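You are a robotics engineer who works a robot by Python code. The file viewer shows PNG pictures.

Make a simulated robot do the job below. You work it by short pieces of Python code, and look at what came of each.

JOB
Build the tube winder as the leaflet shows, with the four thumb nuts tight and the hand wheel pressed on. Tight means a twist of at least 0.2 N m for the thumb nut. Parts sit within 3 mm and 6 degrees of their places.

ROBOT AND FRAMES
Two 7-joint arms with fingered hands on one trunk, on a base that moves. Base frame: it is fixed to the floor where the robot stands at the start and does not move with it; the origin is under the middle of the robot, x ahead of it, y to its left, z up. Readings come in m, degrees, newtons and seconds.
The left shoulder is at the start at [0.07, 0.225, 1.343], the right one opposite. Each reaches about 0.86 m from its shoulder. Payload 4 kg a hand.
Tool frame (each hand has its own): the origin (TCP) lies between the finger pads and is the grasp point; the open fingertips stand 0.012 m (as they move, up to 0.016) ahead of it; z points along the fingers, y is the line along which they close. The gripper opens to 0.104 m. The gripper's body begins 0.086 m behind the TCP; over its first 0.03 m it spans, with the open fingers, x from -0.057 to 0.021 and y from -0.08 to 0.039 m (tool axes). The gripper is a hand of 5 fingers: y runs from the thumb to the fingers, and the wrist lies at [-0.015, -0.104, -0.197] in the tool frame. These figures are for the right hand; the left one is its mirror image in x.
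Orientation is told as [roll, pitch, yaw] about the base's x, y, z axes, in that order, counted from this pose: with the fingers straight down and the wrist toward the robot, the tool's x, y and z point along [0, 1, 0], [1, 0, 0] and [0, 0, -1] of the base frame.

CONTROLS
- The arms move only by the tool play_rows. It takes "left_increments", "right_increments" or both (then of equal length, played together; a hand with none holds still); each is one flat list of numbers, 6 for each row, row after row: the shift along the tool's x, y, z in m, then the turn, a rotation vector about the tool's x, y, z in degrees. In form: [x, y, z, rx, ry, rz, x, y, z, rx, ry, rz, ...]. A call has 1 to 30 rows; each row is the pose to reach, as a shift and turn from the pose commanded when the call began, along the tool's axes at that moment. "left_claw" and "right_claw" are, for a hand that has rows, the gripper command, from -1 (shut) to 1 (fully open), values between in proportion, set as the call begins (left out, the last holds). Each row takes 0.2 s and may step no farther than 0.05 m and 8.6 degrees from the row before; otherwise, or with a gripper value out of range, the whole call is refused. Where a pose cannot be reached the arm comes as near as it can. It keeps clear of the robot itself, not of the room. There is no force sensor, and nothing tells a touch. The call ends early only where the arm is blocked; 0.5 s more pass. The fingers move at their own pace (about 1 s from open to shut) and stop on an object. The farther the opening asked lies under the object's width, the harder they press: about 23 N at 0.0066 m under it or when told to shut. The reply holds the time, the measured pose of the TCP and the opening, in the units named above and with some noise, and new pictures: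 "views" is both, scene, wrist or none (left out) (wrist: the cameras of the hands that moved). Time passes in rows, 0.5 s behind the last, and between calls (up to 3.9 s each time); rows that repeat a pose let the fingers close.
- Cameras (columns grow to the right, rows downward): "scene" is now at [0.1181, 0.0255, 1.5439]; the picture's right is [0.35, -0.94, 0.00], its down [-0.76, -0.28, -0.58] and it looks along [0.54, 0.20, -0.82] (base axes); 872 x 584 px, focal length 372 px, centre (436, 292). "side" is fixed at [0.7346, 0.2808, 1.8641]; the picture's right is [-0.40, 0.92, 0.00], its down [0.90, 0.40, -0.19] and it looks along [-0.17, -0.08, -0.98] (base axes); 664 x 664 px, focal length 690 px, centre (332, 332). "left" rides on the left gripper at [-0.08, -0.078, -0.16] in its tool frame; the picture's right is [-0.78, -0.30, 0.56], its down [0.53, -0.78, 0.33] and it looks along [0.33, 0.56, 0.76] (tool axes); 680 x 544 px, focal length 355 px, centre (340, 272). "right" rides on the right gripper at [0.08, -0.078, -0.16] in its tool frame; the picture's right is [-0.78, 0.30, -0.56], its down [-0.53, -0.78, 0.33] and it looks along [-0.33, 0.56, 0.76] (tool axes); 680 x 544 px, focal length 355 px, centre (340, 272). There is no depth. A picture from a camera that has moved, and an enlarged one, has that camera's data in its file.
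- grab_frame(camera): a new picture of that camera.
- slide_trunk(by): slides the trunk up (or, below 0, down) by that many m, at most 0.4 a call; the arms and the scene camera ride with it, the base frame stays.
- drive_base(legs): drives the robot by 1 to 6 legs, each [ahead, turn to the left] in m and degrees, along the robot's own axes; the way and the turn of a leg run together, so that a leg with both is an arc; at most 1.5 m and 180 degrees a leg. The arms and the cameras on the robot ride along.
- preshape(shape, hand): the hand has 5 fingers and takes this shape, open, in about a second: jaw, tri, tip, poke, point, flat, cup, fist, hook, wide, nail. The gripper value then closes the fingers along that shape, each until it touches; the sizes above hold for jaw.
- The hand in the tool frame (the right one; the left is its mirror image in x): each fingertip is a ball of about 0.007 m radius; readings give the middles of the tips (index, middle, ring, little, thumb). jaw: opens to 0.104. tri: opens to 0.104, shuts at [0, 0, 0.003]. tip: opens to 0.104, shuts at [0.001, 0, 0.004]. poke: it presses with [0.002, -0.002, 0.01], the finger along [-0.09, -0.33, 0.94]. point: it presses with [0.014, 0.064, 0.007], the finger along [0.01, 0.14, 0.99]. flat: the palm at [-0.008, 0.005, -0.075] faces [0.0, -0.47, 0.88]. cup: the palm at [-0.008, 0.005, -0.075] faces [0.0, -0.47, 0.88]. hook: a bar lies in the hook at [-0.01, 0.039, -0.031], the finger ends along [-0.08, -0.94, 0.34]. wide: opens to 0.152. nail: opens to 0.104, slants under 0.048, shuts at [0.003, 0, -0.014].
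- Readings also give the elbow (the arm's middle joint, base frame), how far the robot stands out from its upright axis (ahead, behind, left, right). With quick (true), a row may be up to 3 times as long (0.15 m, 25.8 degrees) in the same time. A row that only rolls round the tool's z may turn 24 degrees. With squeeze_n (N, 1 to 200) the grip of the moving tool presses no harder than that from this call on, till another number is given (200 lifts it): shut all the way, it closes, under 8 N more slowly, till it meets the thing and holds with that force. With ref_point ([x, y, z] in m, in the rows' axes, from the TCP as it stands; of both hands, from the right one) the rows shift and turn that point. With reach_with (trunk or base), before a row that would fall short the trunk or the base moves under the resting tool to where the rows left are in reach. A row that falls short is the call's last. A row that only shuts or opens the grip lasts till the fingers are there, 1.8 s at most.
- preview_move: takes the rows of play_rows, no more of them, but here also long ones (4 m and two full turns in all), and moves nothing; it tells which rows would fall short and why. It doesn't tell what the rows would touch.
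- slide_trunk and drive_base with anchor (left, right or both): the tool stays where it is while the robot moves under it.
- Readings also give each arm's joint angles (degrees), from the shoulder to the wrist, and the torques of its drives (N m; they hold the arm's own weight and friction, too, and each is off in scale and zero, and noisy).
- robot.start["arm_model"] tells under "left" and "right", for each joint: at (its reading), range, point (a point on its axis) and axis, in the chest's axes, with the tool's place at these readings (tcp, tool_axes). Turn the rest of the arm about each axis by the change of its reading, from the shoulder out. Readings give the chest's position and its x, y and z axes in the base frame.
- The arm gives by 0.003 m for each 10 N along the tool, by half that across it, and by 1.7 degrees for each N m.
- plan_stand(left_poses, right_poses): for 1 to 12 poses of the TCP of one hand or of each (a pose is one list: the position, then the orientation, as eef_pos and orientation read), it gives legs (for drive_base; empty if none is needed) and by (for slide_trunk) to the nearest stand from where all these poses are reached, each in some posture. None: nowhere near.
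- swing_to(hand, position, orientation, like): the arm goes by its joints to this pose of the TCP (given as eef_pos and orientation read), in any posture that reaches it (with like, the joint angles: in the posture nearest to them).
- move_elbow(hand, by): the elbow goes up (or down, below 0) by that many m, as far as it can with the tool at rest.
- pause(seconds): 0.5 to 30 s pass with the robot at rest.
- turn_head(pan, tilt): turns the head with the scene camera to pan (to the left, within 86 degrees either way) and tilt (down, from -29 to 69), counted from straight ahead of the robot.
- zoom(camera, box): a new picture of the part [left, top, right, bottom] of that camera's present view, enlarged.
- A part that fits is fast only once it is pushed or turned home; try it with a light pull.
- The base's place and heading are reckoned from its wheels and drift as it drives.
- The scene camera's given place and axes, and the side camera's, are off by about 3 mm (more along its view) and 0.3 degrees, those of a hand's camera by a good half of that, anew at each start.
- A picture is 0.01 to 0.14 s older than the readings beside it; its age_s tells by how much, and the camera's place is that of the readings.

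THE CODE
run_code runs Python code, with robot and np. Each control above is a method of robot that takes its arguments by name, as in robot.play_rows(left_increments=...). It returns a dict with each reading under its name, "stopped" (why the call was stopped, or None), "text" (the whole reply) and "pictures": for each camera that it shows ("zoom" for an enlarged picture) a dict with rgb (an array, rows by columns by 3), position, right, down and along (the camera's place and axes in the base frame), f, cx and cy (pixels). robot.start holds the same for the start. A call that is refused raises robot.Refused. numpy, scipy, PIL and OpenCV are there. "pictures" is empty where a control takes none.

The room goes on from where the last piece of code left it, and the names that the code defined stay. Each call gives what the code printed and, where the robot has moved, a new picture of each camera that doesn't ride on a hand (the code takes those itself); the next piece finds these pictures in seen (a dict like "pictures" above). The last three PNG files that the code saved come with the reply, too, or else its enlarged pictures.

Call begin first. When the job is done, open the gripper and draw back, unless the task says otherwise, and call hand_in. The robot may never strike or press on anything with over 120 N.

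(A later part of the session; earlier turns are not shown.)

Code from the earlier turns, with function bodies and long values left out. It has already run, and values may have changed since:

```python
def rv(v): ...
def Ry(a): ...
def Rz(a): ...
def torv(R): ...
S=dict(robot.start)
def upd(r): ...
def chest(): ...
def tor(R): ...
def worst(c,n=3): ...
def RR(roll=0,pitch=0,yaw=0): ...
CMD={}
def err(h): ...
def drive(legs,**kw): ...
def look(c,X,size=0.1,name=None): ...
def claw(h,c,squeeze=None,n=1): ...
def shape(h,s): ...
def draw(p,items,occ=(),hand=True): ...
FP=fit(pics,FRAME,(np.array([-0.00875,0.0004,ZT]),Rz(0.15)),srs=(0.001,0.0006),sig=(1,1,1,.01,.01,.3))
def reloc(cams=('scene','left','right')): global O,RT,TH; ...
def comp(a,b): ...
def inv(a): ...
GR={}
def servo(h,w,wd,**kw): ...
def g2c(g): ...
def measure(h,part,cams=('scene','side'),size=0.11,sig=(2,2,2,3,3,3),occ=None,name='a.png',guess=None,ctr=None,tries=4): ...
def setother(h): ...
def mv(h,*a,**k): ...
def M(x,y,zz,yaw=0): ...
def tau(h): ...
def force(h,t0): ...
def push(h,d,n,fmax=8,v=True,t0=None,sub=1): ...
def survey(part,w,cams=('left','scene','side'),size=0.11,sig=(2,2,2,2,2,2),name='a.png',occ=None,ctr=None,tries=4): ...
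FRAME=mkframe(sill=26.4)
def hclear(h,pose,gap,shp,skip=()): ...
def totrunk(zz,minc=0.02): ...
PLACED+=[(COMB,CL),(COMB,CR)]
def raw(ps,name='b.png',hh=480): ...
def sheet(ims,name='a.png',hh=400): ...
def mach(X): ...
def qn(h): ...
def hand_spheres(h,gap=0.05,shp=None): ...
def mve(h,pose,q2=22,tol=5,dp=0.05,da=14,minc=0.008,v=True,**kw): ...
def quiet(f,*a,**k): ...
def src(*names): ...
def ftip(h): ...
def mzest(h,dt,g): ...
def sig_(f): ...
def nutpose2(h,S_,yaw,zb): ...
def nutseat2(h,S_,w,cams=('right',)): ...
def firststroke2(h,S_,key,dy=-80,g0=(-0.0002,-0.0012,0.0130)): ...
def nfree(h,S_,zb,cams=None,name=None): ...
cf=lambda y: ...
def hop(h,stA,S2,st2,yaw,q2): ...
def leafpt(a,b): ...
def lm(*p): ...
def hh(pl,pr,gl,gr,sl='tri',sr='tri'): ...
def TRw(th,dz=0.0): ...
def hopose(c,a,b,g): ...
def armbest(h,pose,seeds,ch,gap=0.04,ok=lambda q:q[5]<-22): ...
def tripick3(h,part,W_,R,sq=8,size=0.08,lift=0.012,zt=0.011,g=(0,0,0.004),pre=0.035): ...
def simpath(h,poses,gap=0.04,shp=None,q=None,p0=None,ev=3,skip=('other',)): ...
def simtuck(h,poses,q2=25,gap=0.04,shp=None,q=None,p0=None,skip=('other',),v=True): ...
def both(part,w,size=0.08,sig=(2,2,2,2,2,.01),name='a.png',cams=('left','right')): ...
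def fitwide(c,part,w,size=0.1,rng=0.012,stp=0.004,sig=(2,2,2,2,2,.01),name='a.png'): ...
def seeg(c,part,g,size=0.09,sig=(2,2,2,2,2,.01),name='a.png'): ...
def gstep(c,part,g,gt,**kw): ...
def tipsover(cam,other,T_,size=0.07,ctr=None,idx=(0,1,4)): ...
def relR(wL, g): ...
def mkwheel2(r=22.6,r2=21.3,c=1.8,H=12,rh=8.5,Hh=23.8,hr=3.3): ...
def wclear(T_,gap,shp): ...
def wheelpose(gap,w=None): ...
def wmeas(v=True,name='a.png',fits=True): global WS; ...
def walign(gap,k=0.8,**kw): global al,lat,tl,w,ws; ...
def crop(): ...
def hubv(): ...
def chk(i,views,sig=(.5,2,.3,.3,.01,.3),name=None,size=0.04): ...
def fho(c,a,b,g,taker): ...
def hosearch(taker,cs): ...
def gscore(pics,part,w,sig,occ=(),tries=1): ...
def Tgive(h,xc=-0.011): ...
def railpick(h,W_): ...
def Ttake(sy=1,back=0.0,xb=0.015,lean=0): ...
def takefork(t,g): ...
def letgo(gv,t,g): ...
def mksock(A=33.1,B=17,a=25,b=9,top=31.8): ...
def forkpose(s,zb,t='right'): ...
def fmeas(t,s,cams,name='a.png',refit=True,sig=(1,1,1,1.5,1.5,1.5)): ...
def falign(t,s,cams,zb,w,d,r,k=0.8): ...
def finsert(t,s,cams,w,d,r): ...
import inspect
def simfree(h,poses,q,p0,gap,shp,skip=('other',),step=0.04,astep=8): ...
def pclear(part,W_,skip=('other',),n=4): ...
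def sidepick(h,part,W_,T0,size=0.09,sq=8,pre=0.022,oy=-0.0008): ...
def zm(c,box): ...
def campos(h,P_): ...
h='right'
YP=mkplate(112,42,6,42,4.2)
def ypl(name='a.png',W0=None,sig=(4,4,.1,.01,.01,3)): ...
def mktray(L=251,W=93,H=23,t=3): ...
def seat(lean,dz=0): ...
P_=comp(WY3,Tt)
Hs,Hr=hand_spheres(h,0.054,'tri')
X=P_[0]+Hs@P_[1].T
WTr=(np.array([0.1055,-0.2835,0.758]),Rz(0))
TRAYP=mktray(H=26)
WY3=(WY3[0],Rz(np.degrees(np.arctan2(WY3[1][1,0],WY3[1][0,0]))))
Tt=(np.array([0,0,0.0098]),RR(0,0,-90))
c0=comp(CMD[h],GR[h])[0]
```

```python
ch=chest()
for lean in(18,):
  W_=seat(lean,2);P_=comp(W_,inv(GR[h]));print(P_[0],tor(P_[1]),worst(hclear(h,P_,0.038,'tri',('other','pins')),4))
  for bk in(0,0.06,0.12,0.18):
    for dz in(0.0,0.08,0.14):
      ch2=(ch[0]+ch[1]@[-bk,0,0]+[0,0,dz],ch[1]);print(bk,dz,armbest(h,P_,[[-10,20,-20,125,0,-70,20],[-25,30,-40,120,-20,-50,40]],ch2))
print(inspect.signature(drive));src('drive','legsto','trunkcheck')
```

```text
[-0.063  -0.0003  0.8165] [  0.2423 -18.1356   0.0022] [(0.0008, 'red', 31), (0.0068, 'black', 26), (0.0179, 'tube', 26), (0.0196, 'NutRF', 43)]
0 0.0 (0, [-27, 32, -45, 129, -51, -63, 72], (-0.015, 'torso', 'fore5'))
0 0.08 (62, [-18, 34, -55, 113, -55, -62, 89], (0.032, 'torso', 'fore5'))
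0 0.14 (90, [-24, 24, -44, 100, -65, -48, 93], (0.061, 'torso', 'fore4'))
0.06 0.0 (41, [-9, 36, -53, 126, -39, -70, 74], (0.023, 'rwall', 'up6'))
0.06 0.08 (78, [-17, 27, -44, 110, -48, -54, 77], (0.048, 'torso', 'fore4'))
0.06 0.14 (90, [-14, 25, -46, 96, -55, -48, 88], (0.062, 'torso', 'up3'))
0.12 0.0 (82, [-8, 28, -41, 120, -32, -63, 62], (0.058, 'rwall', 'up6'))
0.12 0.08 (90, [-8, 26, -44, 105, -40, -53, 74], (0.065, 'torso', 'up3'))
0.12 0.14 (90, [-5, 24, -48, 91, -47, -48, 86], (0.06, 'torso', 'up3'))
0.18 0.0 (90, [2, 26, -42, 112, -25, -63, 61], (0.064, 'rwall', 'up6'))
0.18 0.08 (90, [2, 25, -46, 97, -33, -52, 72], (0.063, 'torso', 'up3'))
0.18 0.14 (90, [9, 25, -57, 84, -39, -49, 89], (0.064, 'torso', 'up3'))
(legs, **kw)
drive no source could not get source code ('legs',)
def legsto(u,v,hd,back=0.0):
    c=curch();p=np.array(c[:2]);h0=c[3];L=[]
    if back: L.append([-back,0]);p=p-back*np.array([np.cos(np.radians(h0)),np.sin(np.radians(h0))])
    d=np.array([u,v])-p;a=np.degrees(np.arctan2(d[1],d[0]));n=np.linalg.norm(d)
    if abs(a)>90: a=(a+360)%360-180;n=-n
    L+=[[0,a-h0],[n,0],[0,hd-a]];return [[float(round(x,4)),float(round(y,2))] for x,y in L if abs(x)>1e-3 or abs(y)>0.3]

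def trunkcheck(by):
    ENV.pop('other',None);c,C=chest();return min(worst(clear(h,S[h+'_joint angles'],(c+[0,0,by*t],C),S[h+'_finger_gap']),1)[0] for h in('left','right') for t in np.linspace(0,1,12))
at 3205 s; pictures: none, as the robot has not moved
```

```python
mv(h,d=[0,0.002,0.03],free=False,check=False,v=False,step=0.01)
mve(h,(np.array([0.13,-0.26,0.90]),RR(0,0,0)),q2=15,tol=4,dp=0.025,step=0.02)
mve(h,(np.array([0.08,-0.1,0.925]),RR(0,0,0)),q2=20,tol=4,dp=0.035,step=0.025)
GR[h]=seeg(h,YP,GR[h],size=0.15,sig=(1,1,1,2,2,2),name=None)
totrunk(1.40)
PS=comp(seat(18,2),inv(GR[h]))
setother(h)
print(simtuck(h,[(np.array([0.0,-0.03,0.96]),RR(0,-5,0)),(PS[0]+[-0.015,0,0.09],PS[1]),(PS[0]+[-0.005,0,0.02],PS[1]),PS],q2=25,gap=0.038,skip=('pins',)))
```

```text
right [ 0.13   -0.2599  0.8999] [-0. -0.  0.] q [  2.  18.  25. 113.  25. -85. -10.] (0.055, 'torso', 'up3') [(0.0601, 'rwall', 7), (0.0787, 'leaf', 26)] err [ 0.3  1.  -0.5]
right [ 0.08  -0.1    0.925] [-0. -0. -0.] q [ -2.  16.  -2. 133.   8. -93.  16.] (0.047, 'torso', 'up3') [(0.0432, 'NutRB', 19), (0.0475, 'postR', 19)] err [ 0.4 -0.   0.4]
gfit [ 77.9 -98.6 916.9] [ 0.5   1.04 89.13] scores [0.78, 0.78, 0.78, 0.78, 0.78] final 0.76
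right [ 0.6 -2.7  8.4] [ 0.016  0.01  -1.   ] [1.    0.013 0.016]
trunk by 0.138 (0.045, 'NutRB', 'hand19')
t 3219.3 chest [-0.3704  0.1096  1.3975] head 4.93 stopped None
left [0.0683 0.2258 1.1136] [-45.3  -0.3 -12.2] gap 0.0381 tri q [14.7, 39.7, -25.0, 119.3, 65.9, -57.3, 35.3] elb [-0.255  0.553  1.15 ]
right [ 0.0807 -0.0995  1.0625] [-0.1 -0.2  0. ] gap 0.0375 tri q [-1.7, 16.8, -2.1, 133.2, 8.7, -93.5, 16.7] elb [-0.264 -0.2    1.08 ]
trunk stopped: None
[ 0.054 -0.076  1.028] [-9, 24, -12, 134, 3, -84, 29]  (0.04, 'torso') (0.064, 'torso') [(0.142, 'NutRB', 19)]
[ 0.027 -0.053  0.994] [-15, 24, -19, 134, -6, -76, 35]  (0.057, 'torso') (0.064, 'torso') [(0.1104, 'NutRB', 19)]
[ 0.   -0.03  0.96] [-20, 24, -26, 131, -16, -69, 42]  (0.039, 'torso') (0.044, 'torso') [(0.0817, 'NutRB', 33)]
[-0.039 -0.015  0.933] [-30, 24, -31, 128, -35, -56, 54]  (0.006, 'torso') (0.009, 'torso') [(0.0693, 'NutRF', 19)]
[-0.078 -0.     0.906] [-34, 26, -39, 121, -58, -50, 75]  (-0.005, 'torso') (-0.0, 'torso') [(0.0646, 'NutRF', 33)]
[-0.073 -0.     0.871] [-32, 24, -38, 113, -61, -47, 81]  (0.024, 'torso') (0.024, 'torso') [(0.0418, 'NutRF', 43)]
[-0.068 -0.     0.836] [-28, 24, -41, 105, -64, -46, 88]  (0.046, 'torso') (0.048, 'torso') [(0.016, 'red', 33)]
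[-0.063 -0.     0.816] [-25, 25, -44, 100, -65, -47, 93]  (0.059, 'torso') (0.061, 'torso') [(0.0005, 'red', 31)]
(-0.005, 9.612263235111385, array([-24.6227,  24.8754, -43.8148, 100.4089, -65.3342, -46.6093,  92.5464]))
at 3219 s; pictures: scene, side, 11312_zoom.png
```

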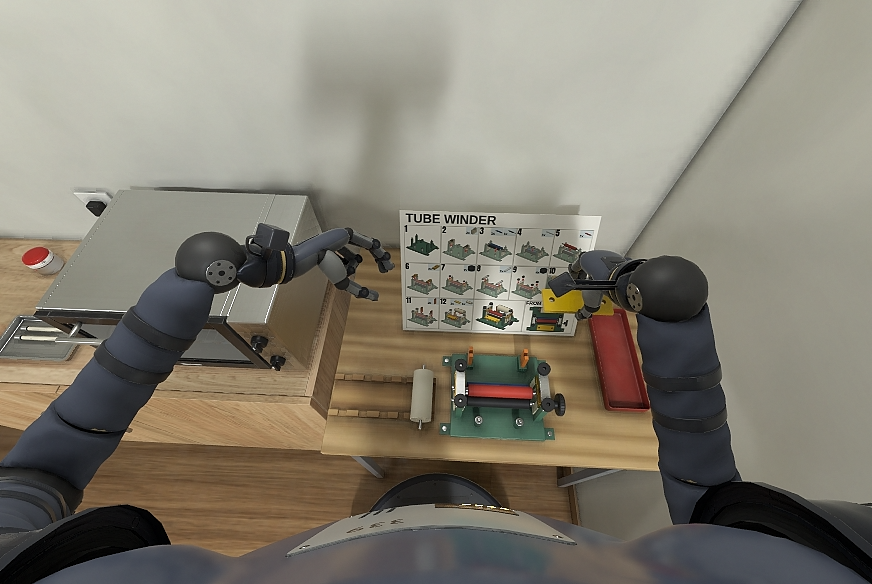

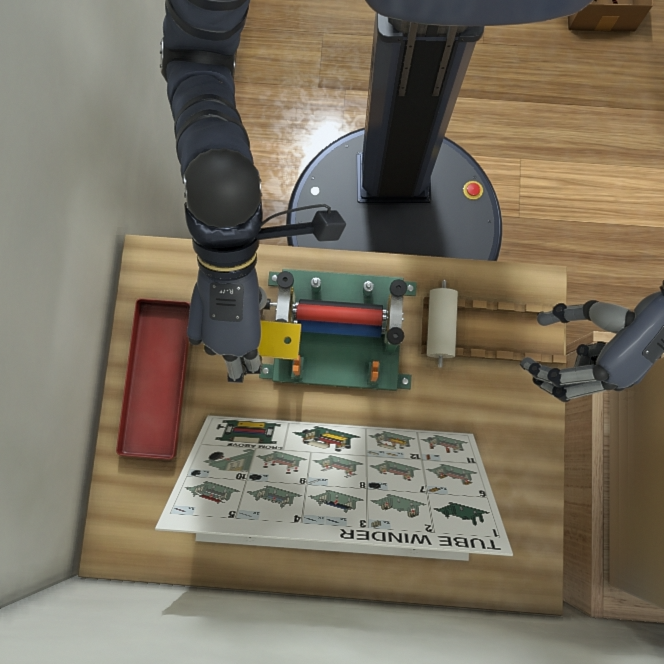

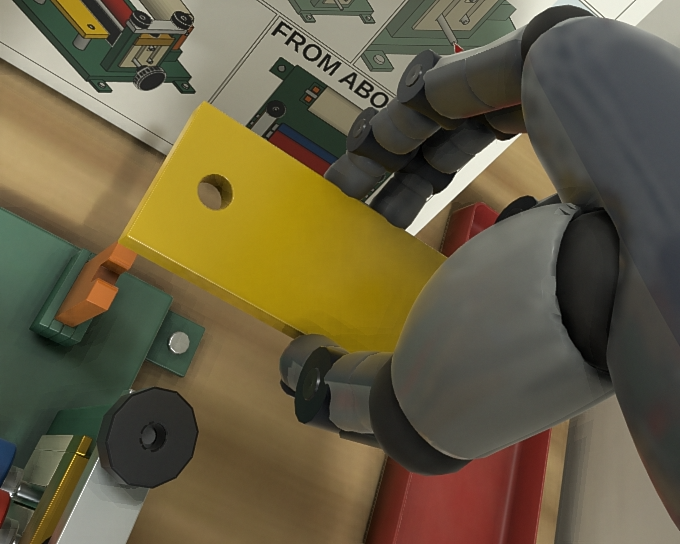

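```python
mv(h,np.array([0.10,-0.07,1.0]),RR(0,0,0),step=0.02,v=False)
drive([[-0.10,0]])
reloc(('scene',));print(chest()[0],CMD['right'][0],CMD['left'][0])
GR[h]=seeg(h,YP,GR[h],size=0.15,sig=(1,1,1,2,2,2),name=None)
PS=comp(seat(18,2),inv(GR[h]))
setother(h)
print(simtuck(h,[(np.array([-0.03,-0.01,0.94]),RR(0,-8,0)),(PS[0]+[-0.01,0,0.06],PS[1]),(PS[0]+[-0.005,0,0.02],PS[1]),PS],q2=25,gap=0.038,skip=('pins',)))
```

```text
t 3224.4 chest [-0.4714  0.1018  1.3968] head 5.02 stopped None
left [-0.033   0.2182  1.1138] [-45.3  -0.3 -12.1] gap 0.0381 tri q [14.7, 39.7, -25.0, 119.3, 65.9, -57.3, 35.3] elb [-0.357  0.544  1.154]
right [-0.0008 -0.0789  0.9993] [0.  0.1 0.1] gap 0.0376 tri q [-3.2, 13.4, -7.9, 122.9, 2.1, -82.0, 18.3] elb [-0.374 -0.19   1.076]
drive stopped: None
scene 104 dp [ 0.7 -0.   0.4] dr [-0.01 -0.01 -0.01] 0.03
reloc yaw -0.011 t [ 0.7 -0.1  0. ]
[-0.4707  0.1018  1.3968] [-0.0002 -0.0789  0.9993] [-0.0323  0.2181  1.1138]
gfit [ -4.1 -77.2 991.1] [ 1.02  0.55 90.04] scores [0.81, 0.81, 0.81, 0.81, 0.81] final 0.79
right [ 0.6 -2.8  8.2] [ 0.008  0.017 -1.   ] [ 1.    -0.002  0.008]
[-0.015 -0.044  0.97 ] [-4, 24, -24, 121, -4, -73, 38]  (0.026, 'torso') (0.063, 'torso') [(0.0861, 'NutRF', 19)]
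[-0.03 -0.01  0.94] [-5, 24, -34, 118, -16, -68, 50]  (0.05, 'torso') (0.062, 'torso') [(0.0776, 'NutRF', 19)]
[-0.051 -0.005  0.908] [-10, 25, -38, 114, -29, -59, 60]  (0.059, 'torso') (0.064, 'torso') [(0.0617, 'NutRF', 33)]
[-0.073 -0.     0.876] [-15, 25, -41, 108, -45, -51, 74]  (0.053, 'torso') (0.057, 'torso') [(0.046, 'NutRF', 43)]
[-0.068 -0.     0.836] [-11, 24, -44, 99, -49, -48, 82]  (0.057, 'torso') (0.061, 'torso') [(0.0161, 'red', 33)]
[-0.063 -0.     0.816] [-9, 24, -47, 94, -51, -48, 87]  (0.057, 'torso') (0.061, 'torso') [(0.0006, 'red', 31)]
(0.0006, 22.60822497265994, array([ -8.5001,  24.2784, -46.958 ,  93.8495, -51.0553, -47.8058,  86.8594]))
at 3224 s; pictures: scene, side, 11321_zoom.png, 11322_zoom.png, 11325_zoom.png
```

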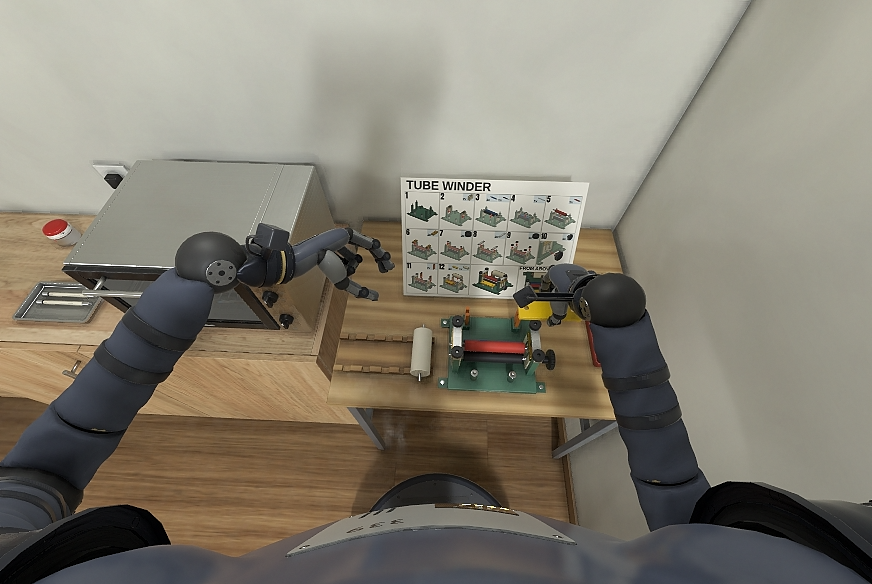

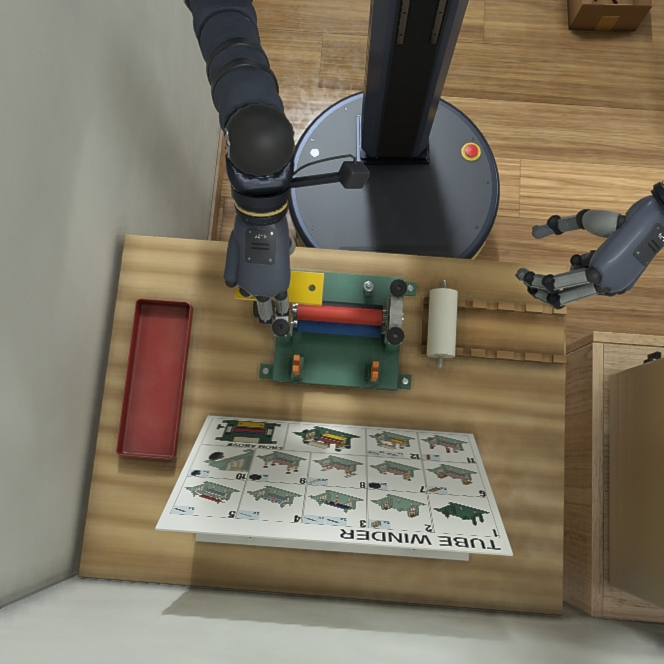

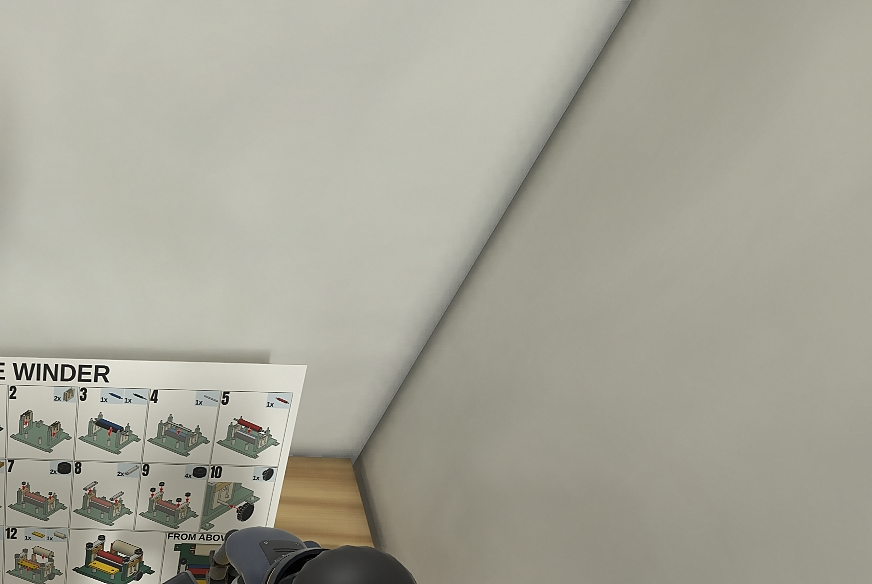

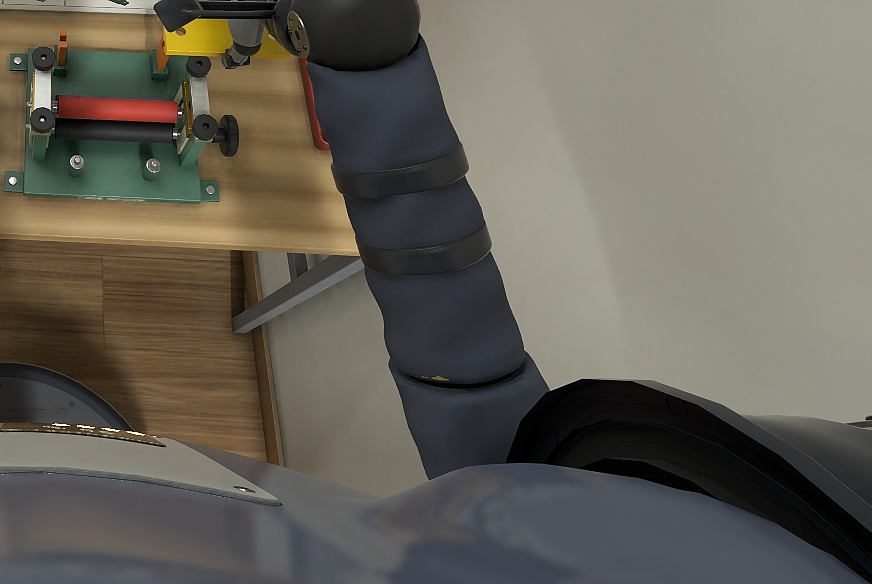

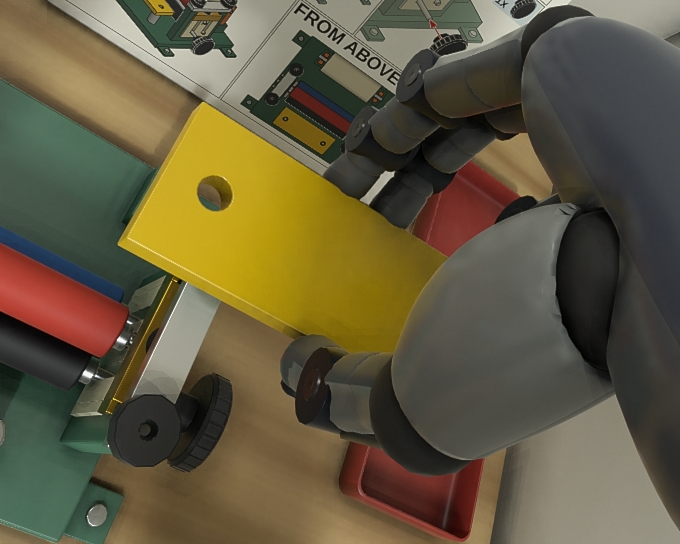

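```python
mve(h,(np.array([-0.03,-0.01,0.94]),RR(0,-8,0)),q2=25,dp=0.03,step=0.02)
mve(h,(PS[0]+[-0.01,0,0.05],PS[1]),q2=25,dp=0.03,step=0.02)
setother('left');tg=M(-54,20,50)[0]
for P_ in[(np.array([-0.06,0.19,0.92]),RR(-45,0,-12)),(np.array([-0.09,0.17,0.89]),RR(-50,0,-25)),(np.array([-0.10,0.18,0.87]),RR(0,-50,-85)),(np.array([-0.12,0.16,0.87]),RR(0,-40,-80)),(np.array([-0.10,0.16,0.88]),RR(-30,-30,-50))]:
    cp,ax=campos('left',P_);d_=tg-cp;print(cp.round(3),'ang',np.degrees(np.arccos(d_@ax/np.linalg.norm(d_))).round(),'dist',np.linalg.norm(d_).round(3),'tool',(P_[1].T@(tg-P_[0])).round(3),worst(hclear('left',P_,0.04,'tri'),2),hh(P_,PS,0.04,0.038),armbest('left',P_,[qn('left')],chest()))
```

```text
right [-0.0299 -0.0099  0.9399] [-0. -8. -0.] q [ -7.  22. -31. 118. -16. -67.  46.] (0.056, 'torso', 'up3') [(0.0776, 'NutRF', 19), (0.0802, 'NutRB', 33)] err [-0.3  0.1  0.8]
right [-0.0725 -0.0007  0.866 ] [  0.5 -19.    0.2] q [-18.  20. -35. 106. -47. -45.  69.] (0.051, 'torso', 'up3') [(0.0378, 'NutRF', 43), (0.0392, 'red', 33)] err [ 0.4  0.2 -0.7]
[-0.125  0.262  1.09 ] ang 23.0 dist 0.376 tool [-0.039  0.033  0.197] [(0.0851, 'NutLF', 26), (0.0902, 'postL', 26)] (0.1311, 19, 3) (90, [12, 39, -50, 97, 69, -26, 18], (0.1, 'torso', 'up3'))
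[-0.131  0.267  1.054] ang 12.0 dist 0.355 tool [-0.017  0.088  0.148] [(0.0537, 'NutLF', 26), (0.0562, 'postL', 26)] (0.1121, 19, 3) (90, [26, 40, -72, 86, 117, -23, -24], (0.107, 'torso', 'up3'))
[-0.195  0.345  0.913] ang 13.0 dist 0.366 tool [0.023 0.057 0.164] [(0.0467, 'paper', 19), (0.0694, 'NutLF', 33)] (0.1035, 24, 3) (90, [13, 23, -40, 58, 130, -71, -124], (0.063, 'torso', 'up3'))
[-0.227  0.306  0.942] ang 9.0 dist 0.356 tool [0.032 0.073 0.142] [(0.0614, 'paper', 19), (0.0626, 'postL', 33)] (0.0738, 22, 3) (90, [10, 32, -51, 77, 130, -47, -116], (0.082, 'torso', 'up3'))
[-0.193  0.287  0.996] ang 10.0 dist 0.351 tool [0.011 0.077 0.141] [(0.0478, 'NutLF', 31), (0.0493, 'postL', 33)] (0.1012, 26, 3) (90, [16, 34, -59, 78, 134, -37, -87], (0.09, 'torso', 'up3'))
at 3235 s; pictures: scene, side
```

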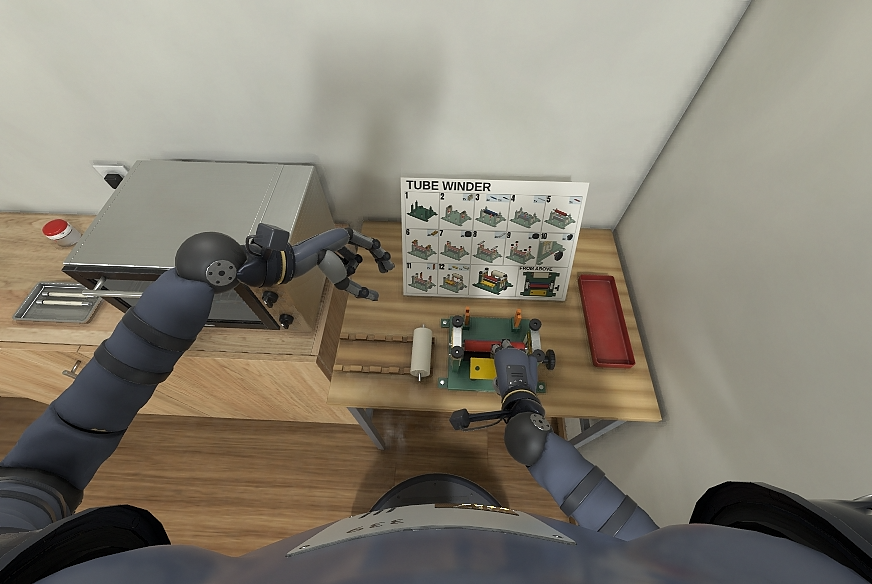

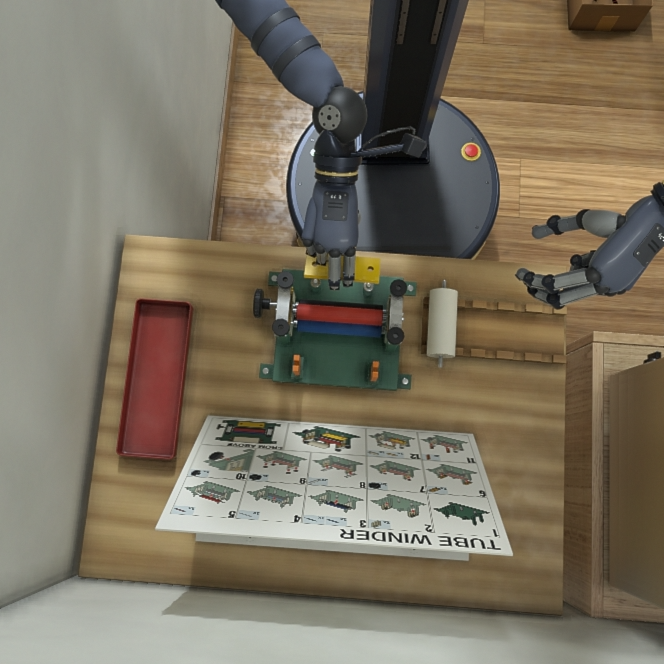

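```python
PLv=(np.array([-0.075,0.18,0.91]),RR(-45,0,-12));setother('left')
mn=simtuck('left',[PLv],q2=38,gap=0.04,skip=(),v=False);print(mn)
if mn[0]>0.03:mve('left',PLv,q2=38,tol=8,dp=0.06)
PS=comp(seat(18,2),inv(GR[h]))
mve(h,(PS[0]+[-0.003,0,0.016],PS[1]),q2=25,dp=0.03,step=0.01,minc=0.004)
def ymeas(cams=('left','scene','side'),sig=(1,1,1,1.5,1.5,1.5),name='a.png',lean=18):
    w=quiet(measure,'right',YP,cams=cams,size=0.14,sig=sig,name=None,tries=4);pics=measure.pics
    hs=[(mach(w[0]+w[1]@[sx*0.042,0,zz])-[-54,sx*42,0]).round(2).tolist() for sx in(1,-1) for zz in(0,)]
    r=torv(w[1]@seat(lean)[1].T);print('holes(bottom)',hs,'rot',r.round(1),'inh',(GR['right'][0]*1000).round(1),err('right')[0],S['right_finger_gap'])
    if name:sheet([draw(p_,[(YP,w),(FRAME,FP)],occ=PLACED) for p_ in pics],name,440)
    return w,np.array(hs),r
w,hs,r=ymeas(sig=(3,3,3,2,2,2))
```

```text
(0.0712, 27.072034040781602, array([  8.7342,  37.5288, -48.554 ,  97.6106,  65.3893, -25.1369,  18.544 ]))
left [-0.0752  0.1801  0.9101] [-45.  -0. -12.] q [  1.  31. -36.  98.  64. -34.  10.] (0.08, 'torso', 'up3') [(0.0715, 'NutLF', 26), (0.0767, 'postL', 26)] err [-0.7  0.2  0.3]
right [-0.0656 -0.0004  0.832 ] [  0.5 -18.9   0.1] q [-13.  22. -40.  98. -50. -46.  80.] (0.055, 'torso', 'up3') [(0.0124, 'red', 34), (0.0196, 'NutRF', 43)] err [ 1.  -0.3 -0.6]
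holes(bottom) [[-1.9, -0.3, 64.8], [-3.3, -0.3, 64.6]] rot [ 0.1 -1.7 -1. ] inh [ 0.9 -2.5  8.8] [ 1.  -0.3 -0.6] 0.0378
at 3243 s; pictures: scene, side, a.png
```

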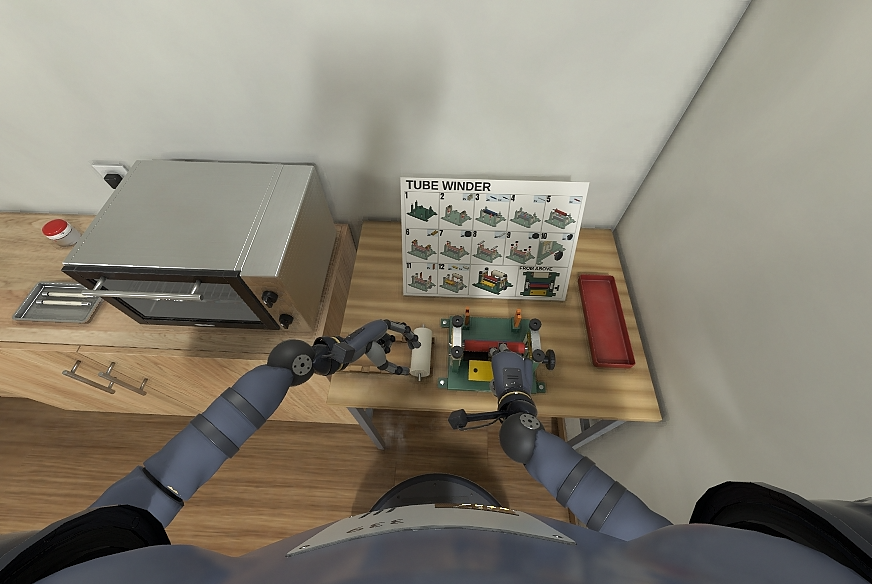

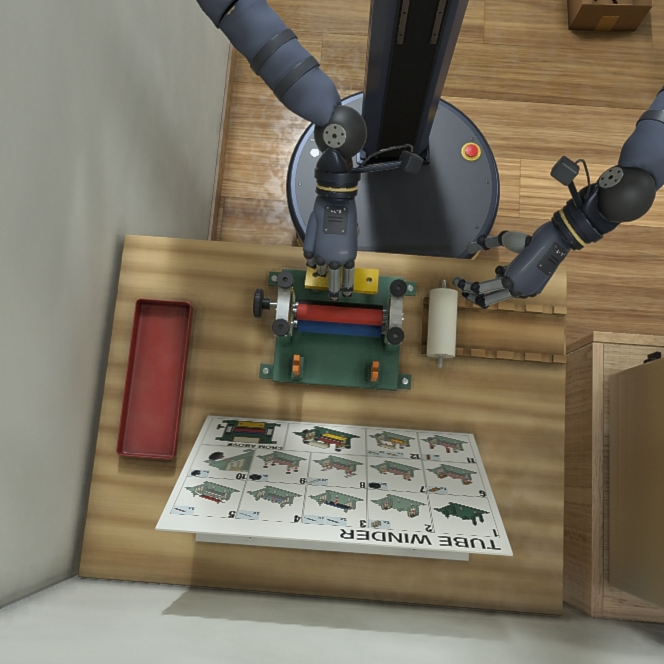

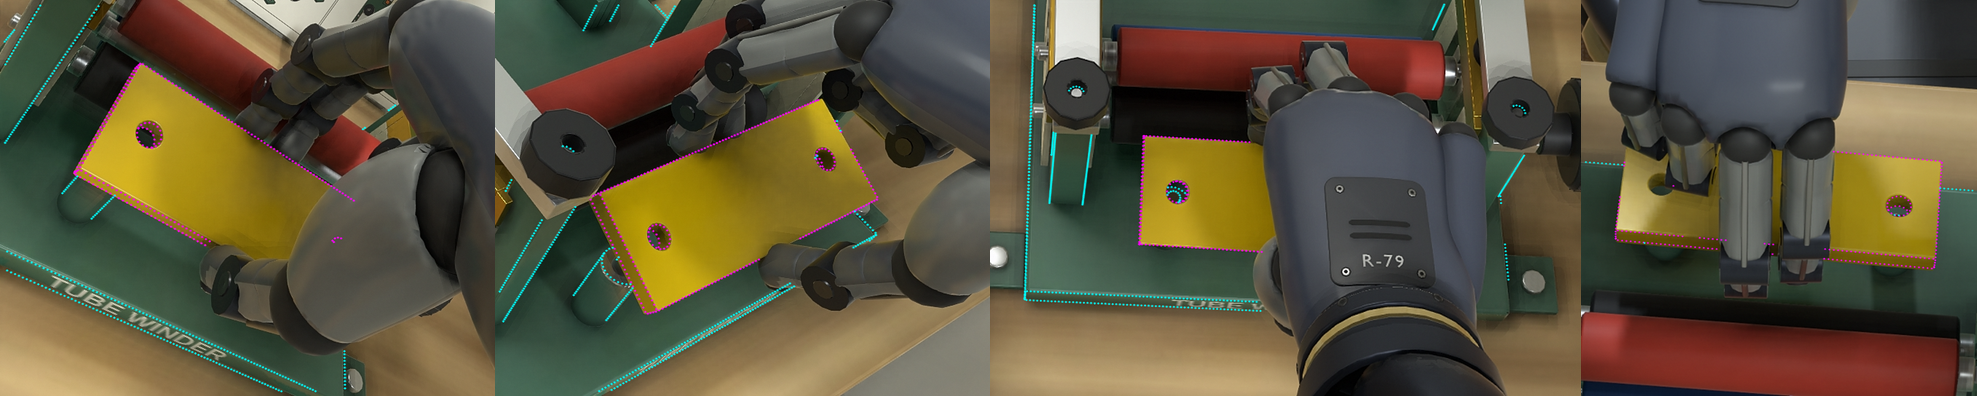

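```python
def yalign(w,zb,x0=0.3,lean=18.5,k=0.8):
    Wt=(M(-54+x0,0,zb)[0],seat(lean)[1]);dr=torv(Wt[1]@w[1].T)
    p_=w[0]+np.r_[(Wt[0]-w[0])[:2]*k,(Wt[0]-w[0])[2]];servo('right',w,(p_,rv(dr*k*(np.abs(dr).max()>0.4))@w[1]),v=False,step=0.004);return ymeas()
w,hs,r=yalign(w,60)
w,hs,r=yalign(w,57)
w,hs,r=yalign(w,55.5)
raw([look('left',M(-22,0,62)[0],0.06),look('left',M(-54,42,52)[0],0.05),look('right',M(-22,0,62)[0],0.06)],'b.png',450)
```

```text
holes(bottom) [[-0.5, 0.9, 60.8], [-0.2, 0.9, 60.5]] rot [0.2 0.  0.2] inh [ 1.  -2.6  8.6] [-0.2  1.3 -0.1] 0.0378
holes(bottom) [[-0.5, 0.5, 55.5], [-0.4, 0.5, 55.9]] rot [-0.2 -1.   0. ] inh [ 0.9 -2.6  8.7] [ 0.6  1.  -0.6] 0.0378
holes(bottom) [[0.1, 0.1, 56.2], [0.4, 0.1, 56.1]] rot [0.1 0.6 0.2] inh [ 1.3 -2.6  8.2] [-0.4 -0.1 -1. ] 0.0378
at 3245 s; pictures: scene, side, a.png, b.png
```

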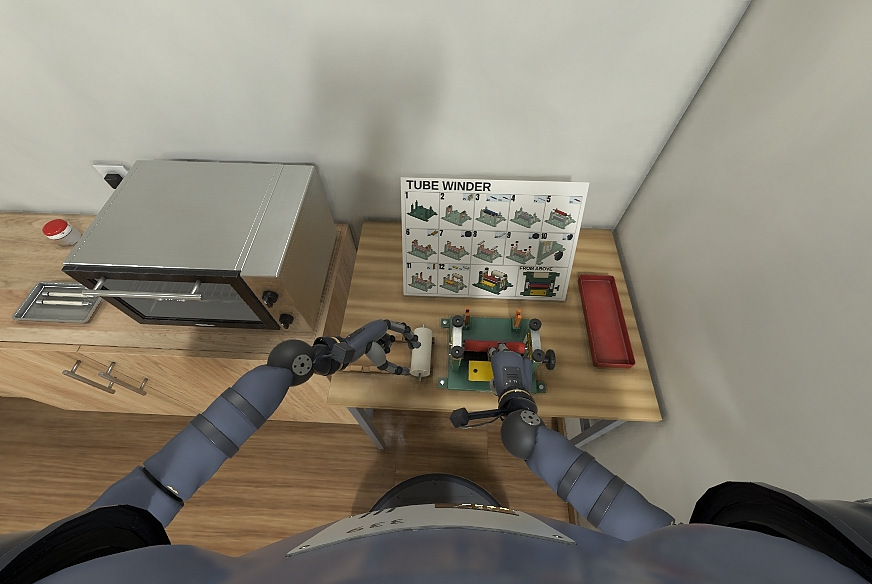

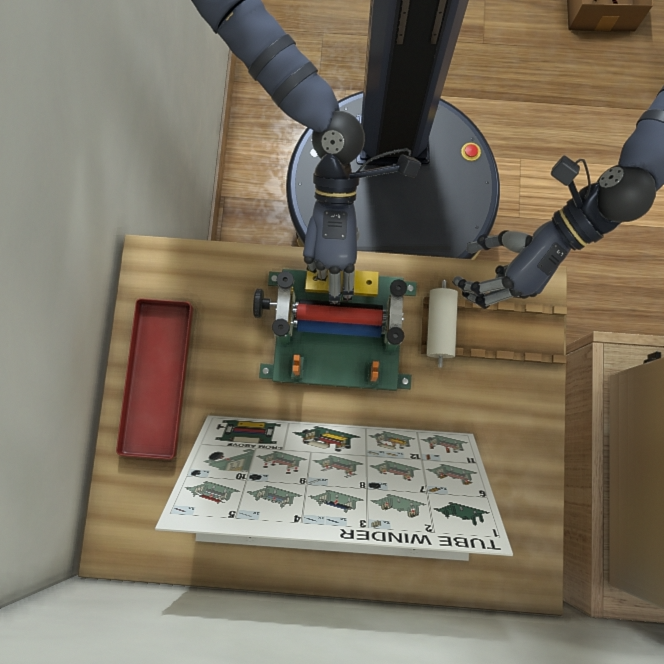

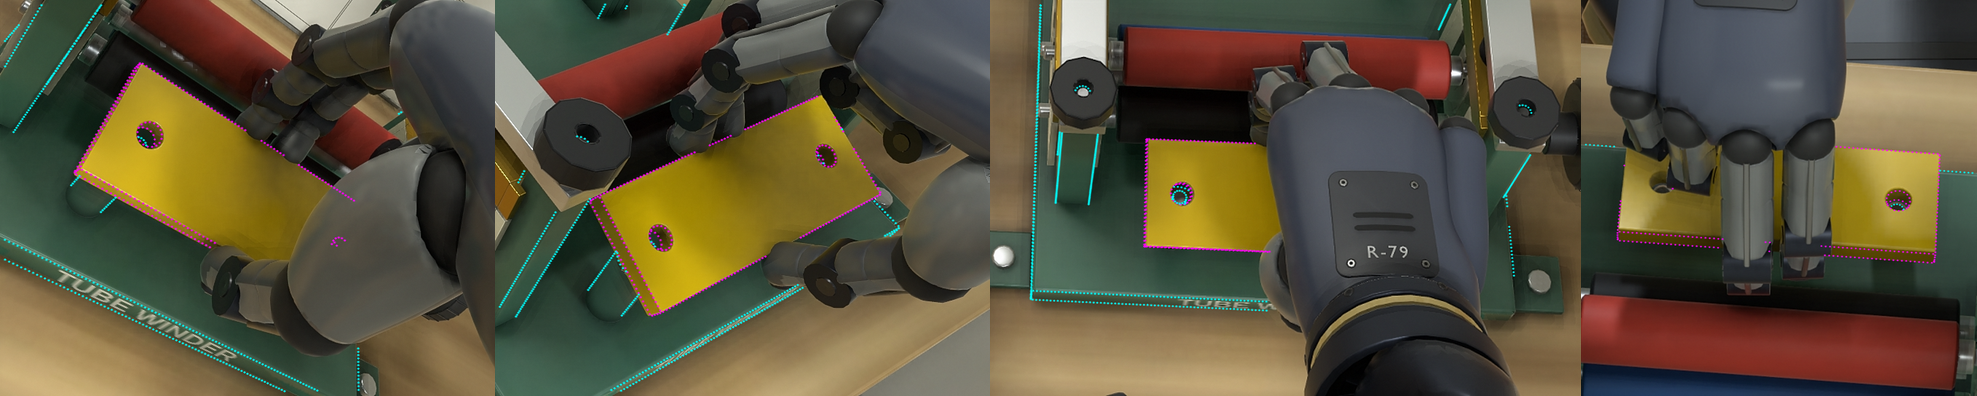

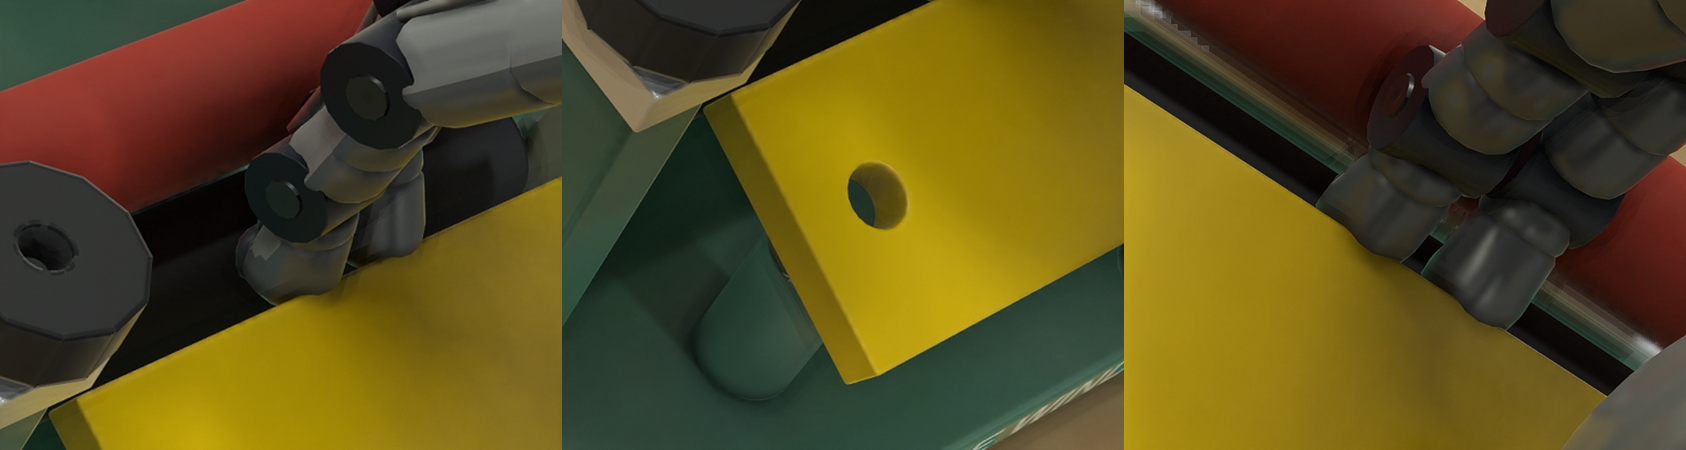

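```python
t0=tau(h)
for i in range(8):
    m_=hs.mean(0);dd=np.array([(0.3-m_[0])*0.6,-m_[1]*0.6,-1.4])
    push(h,list(dd/1000),1,fmax=99,v=False);F=force(h,t0);w,hs,r=ymeas();print('     F',np.round(F,1))
    if np.abs(F).max()>4 or np.abs(r).max()>3.5 or hs[:,2].max()<49:break
raw([look('left',M(-22,0,62)[0],0.06),look('scene',M(-54,42,52)[0],0.05),look('side',M(-54,42,52)[0],0.04),look('side',M(-54,-42,52)[0],0.04)],'b.png',400)
```

```text
holes(bottom) [[0.4, -1.0, 54.9], [0.4, -1.0, 55.1]] rot [-0.1 -0.7  0.1] inh [ 0.8 -2.5  8.8] [ 0.2  1.3 -0.2] 0.0378
     F [-1.  -1.9  1.3]
holes(bottom) [[-0.1, 0.1, 54.0], [0.1, 0.1, 54.2]] rot [-0.1 -0.6  0.1] inh [ 0.8 -2.6  8.5] [ 1.  -1.1  0.4] 0.0378
     F [-0.9 -1.1  2. ]
holes(bottom) [[-0.5, 0.1, 52.0], [-0.4, 0.1, 53.5]] rot [-1.  -0.5  0.1] inh [ 0.8 -2.7  8.5] [0.6 1.5 0.9] 0.0378
     F [-1.  -1.3  3. ]
holes(bottom) [[-0.4, 0.2, 51.1], [-0.4, 0.2, 51.7]] rot [-0.4 -0.3 -0. ] inh [ 0.8 -2.8  8.4] [ 0.   0.7 -0.1] 0.0378
     F [-3.1 -0.8  1.4]
holes(bottom) [[-0.4, 0.1, 50.7], [-0.4, 0.1, 50.8]] rot [-0.1 -0.1  0. ] inh [ 0.5 -2.9  8.4] [-0.8  1.2 -0.1] 0.0376
     F [-4.6 -1.7  3.4]
at 3248 s; pictures: scene, side, a.png, b.png
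```

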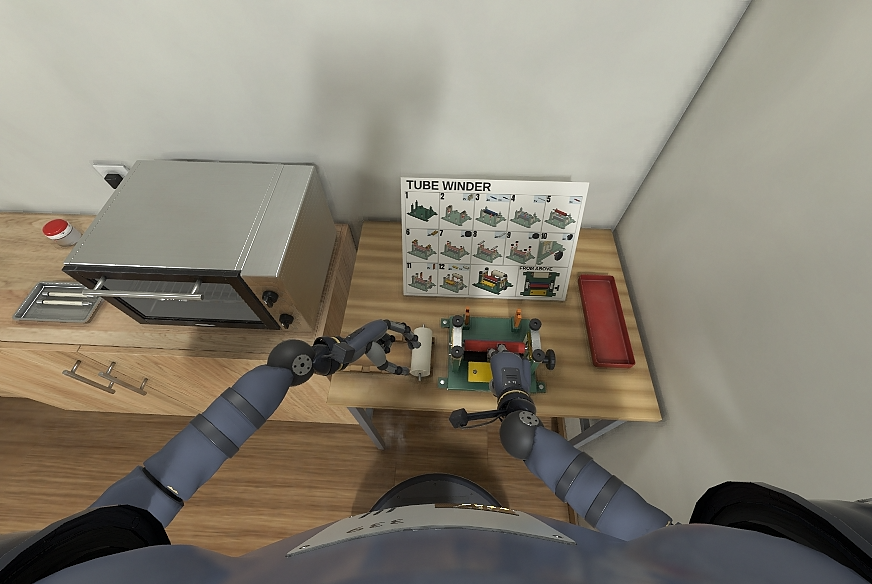

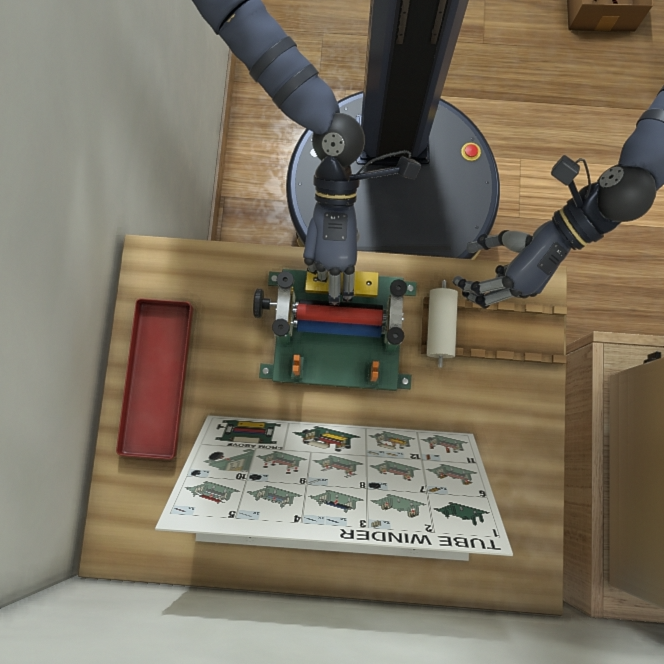

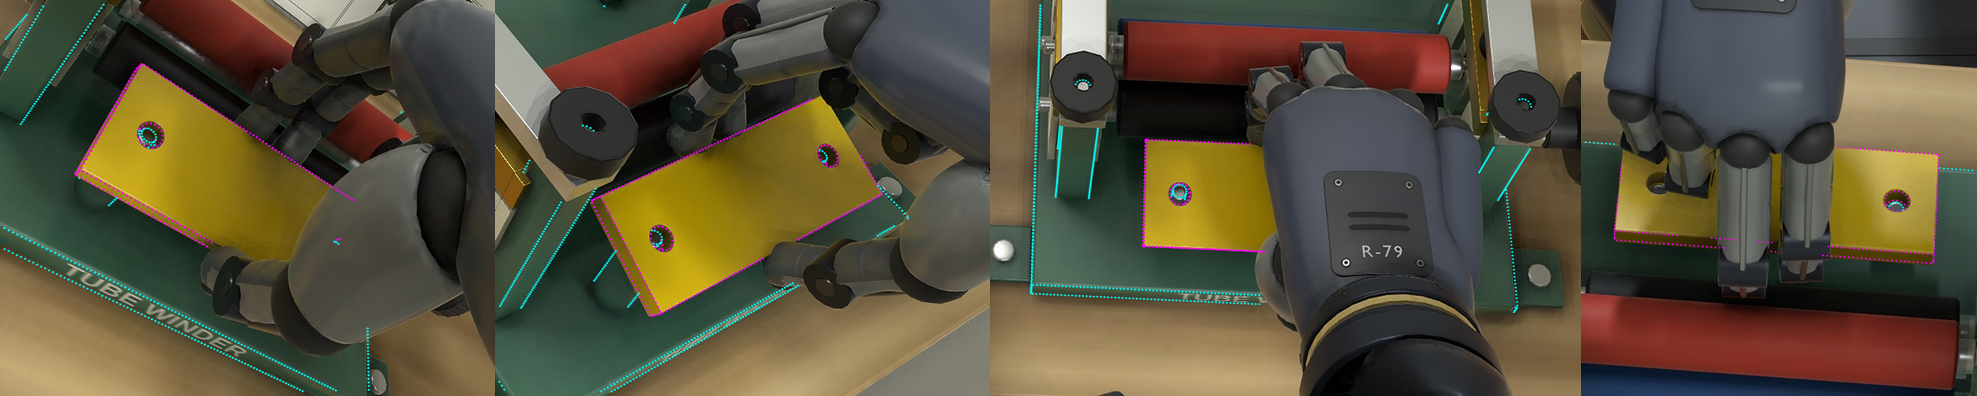

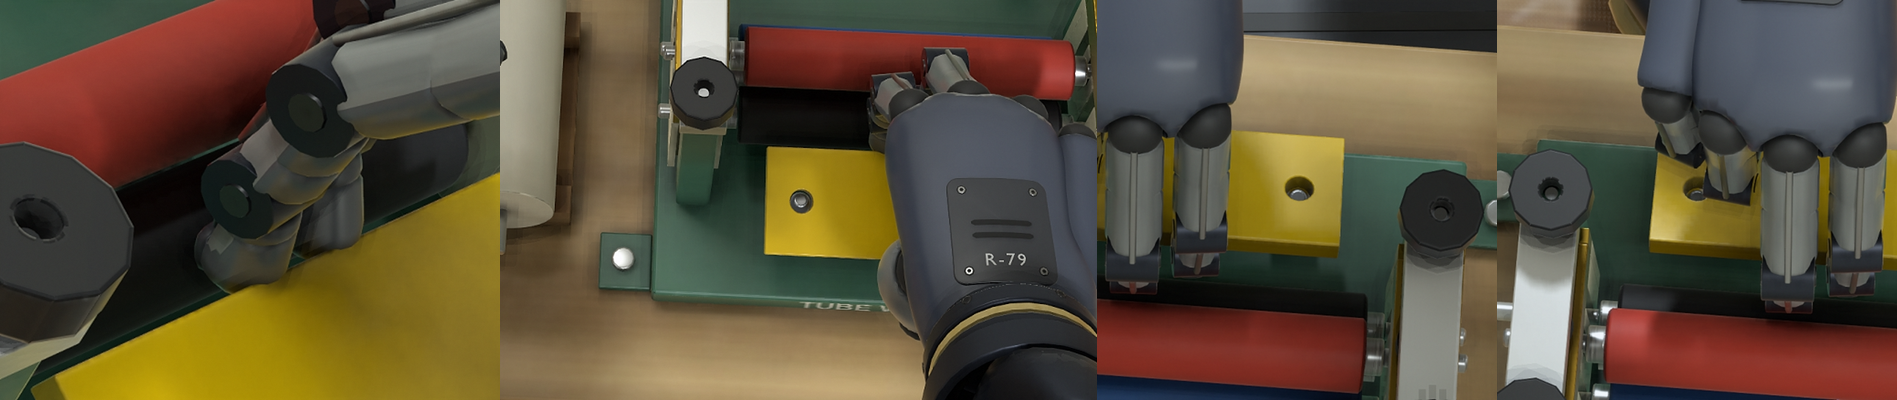

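```python
wd=(w[0]+[-0.0003,0,0],M(0,0,0)[1]@Ry(-3)@M(0,0,0)[1].T@w[1])
servo(h,w,wd,v=False,step=0.002,astep=1);F=force(h,t0);w,hs,r=ymeas(lean=21);print('     F',np.round(F,1))
for i in range(3):
    if np.abs(F).max()>5 or hs[:,2].max()<48.8:break
    push(h,[0,0,-0.0011],1,fmax=99,v=False);F=force(h,t0);w,hs,r=ymeas(lean=21);print('     F',np.round(F,1))
```

```text
holes(bottom) [[-0.6, 0.3, 50.6], [-0.6, 0.3, 50.4]] rot [ 0.2 -0.1 -0. ] inh [ 0.5 -3.1  8.4] [-0.4  1.4 -0.3] 0.0374
     F [-3.2 -1.8  2.9]
holes(bottom) [[-0.6, 0.3, 50.1], [-0.6, 0.3, 49.8]] rot [ 0.2  0.1 -0. ] inh [ 0.4 -3.2  8.1] [-0.6  2.2  0.3] 0.0374
     F [-4.  -2.1  3. ]
holes(bottom) [[-0.6, 0.0, 49.4], [-0.6, 0.0, 49.2]] rot [ 0.1 -0.1  0. ] inh [ 0.5 -3.   8.2] [-1.7  0.7  0.8] 0.0374
     F [-1.5 -0.3  3.5]
holes(bottom) [[-0.5, 0.0, 49.3], [-0.5, 0.0, 49.1]] rot [ 0.1  0.3 -0. ] inh [ 0.3 -3.1  7.7] [-0.9  1.5  1.5] 0.0377
     F [-3.1 -1.6  4.5]
at 3250 s; pictures: scene, side, a.png
```

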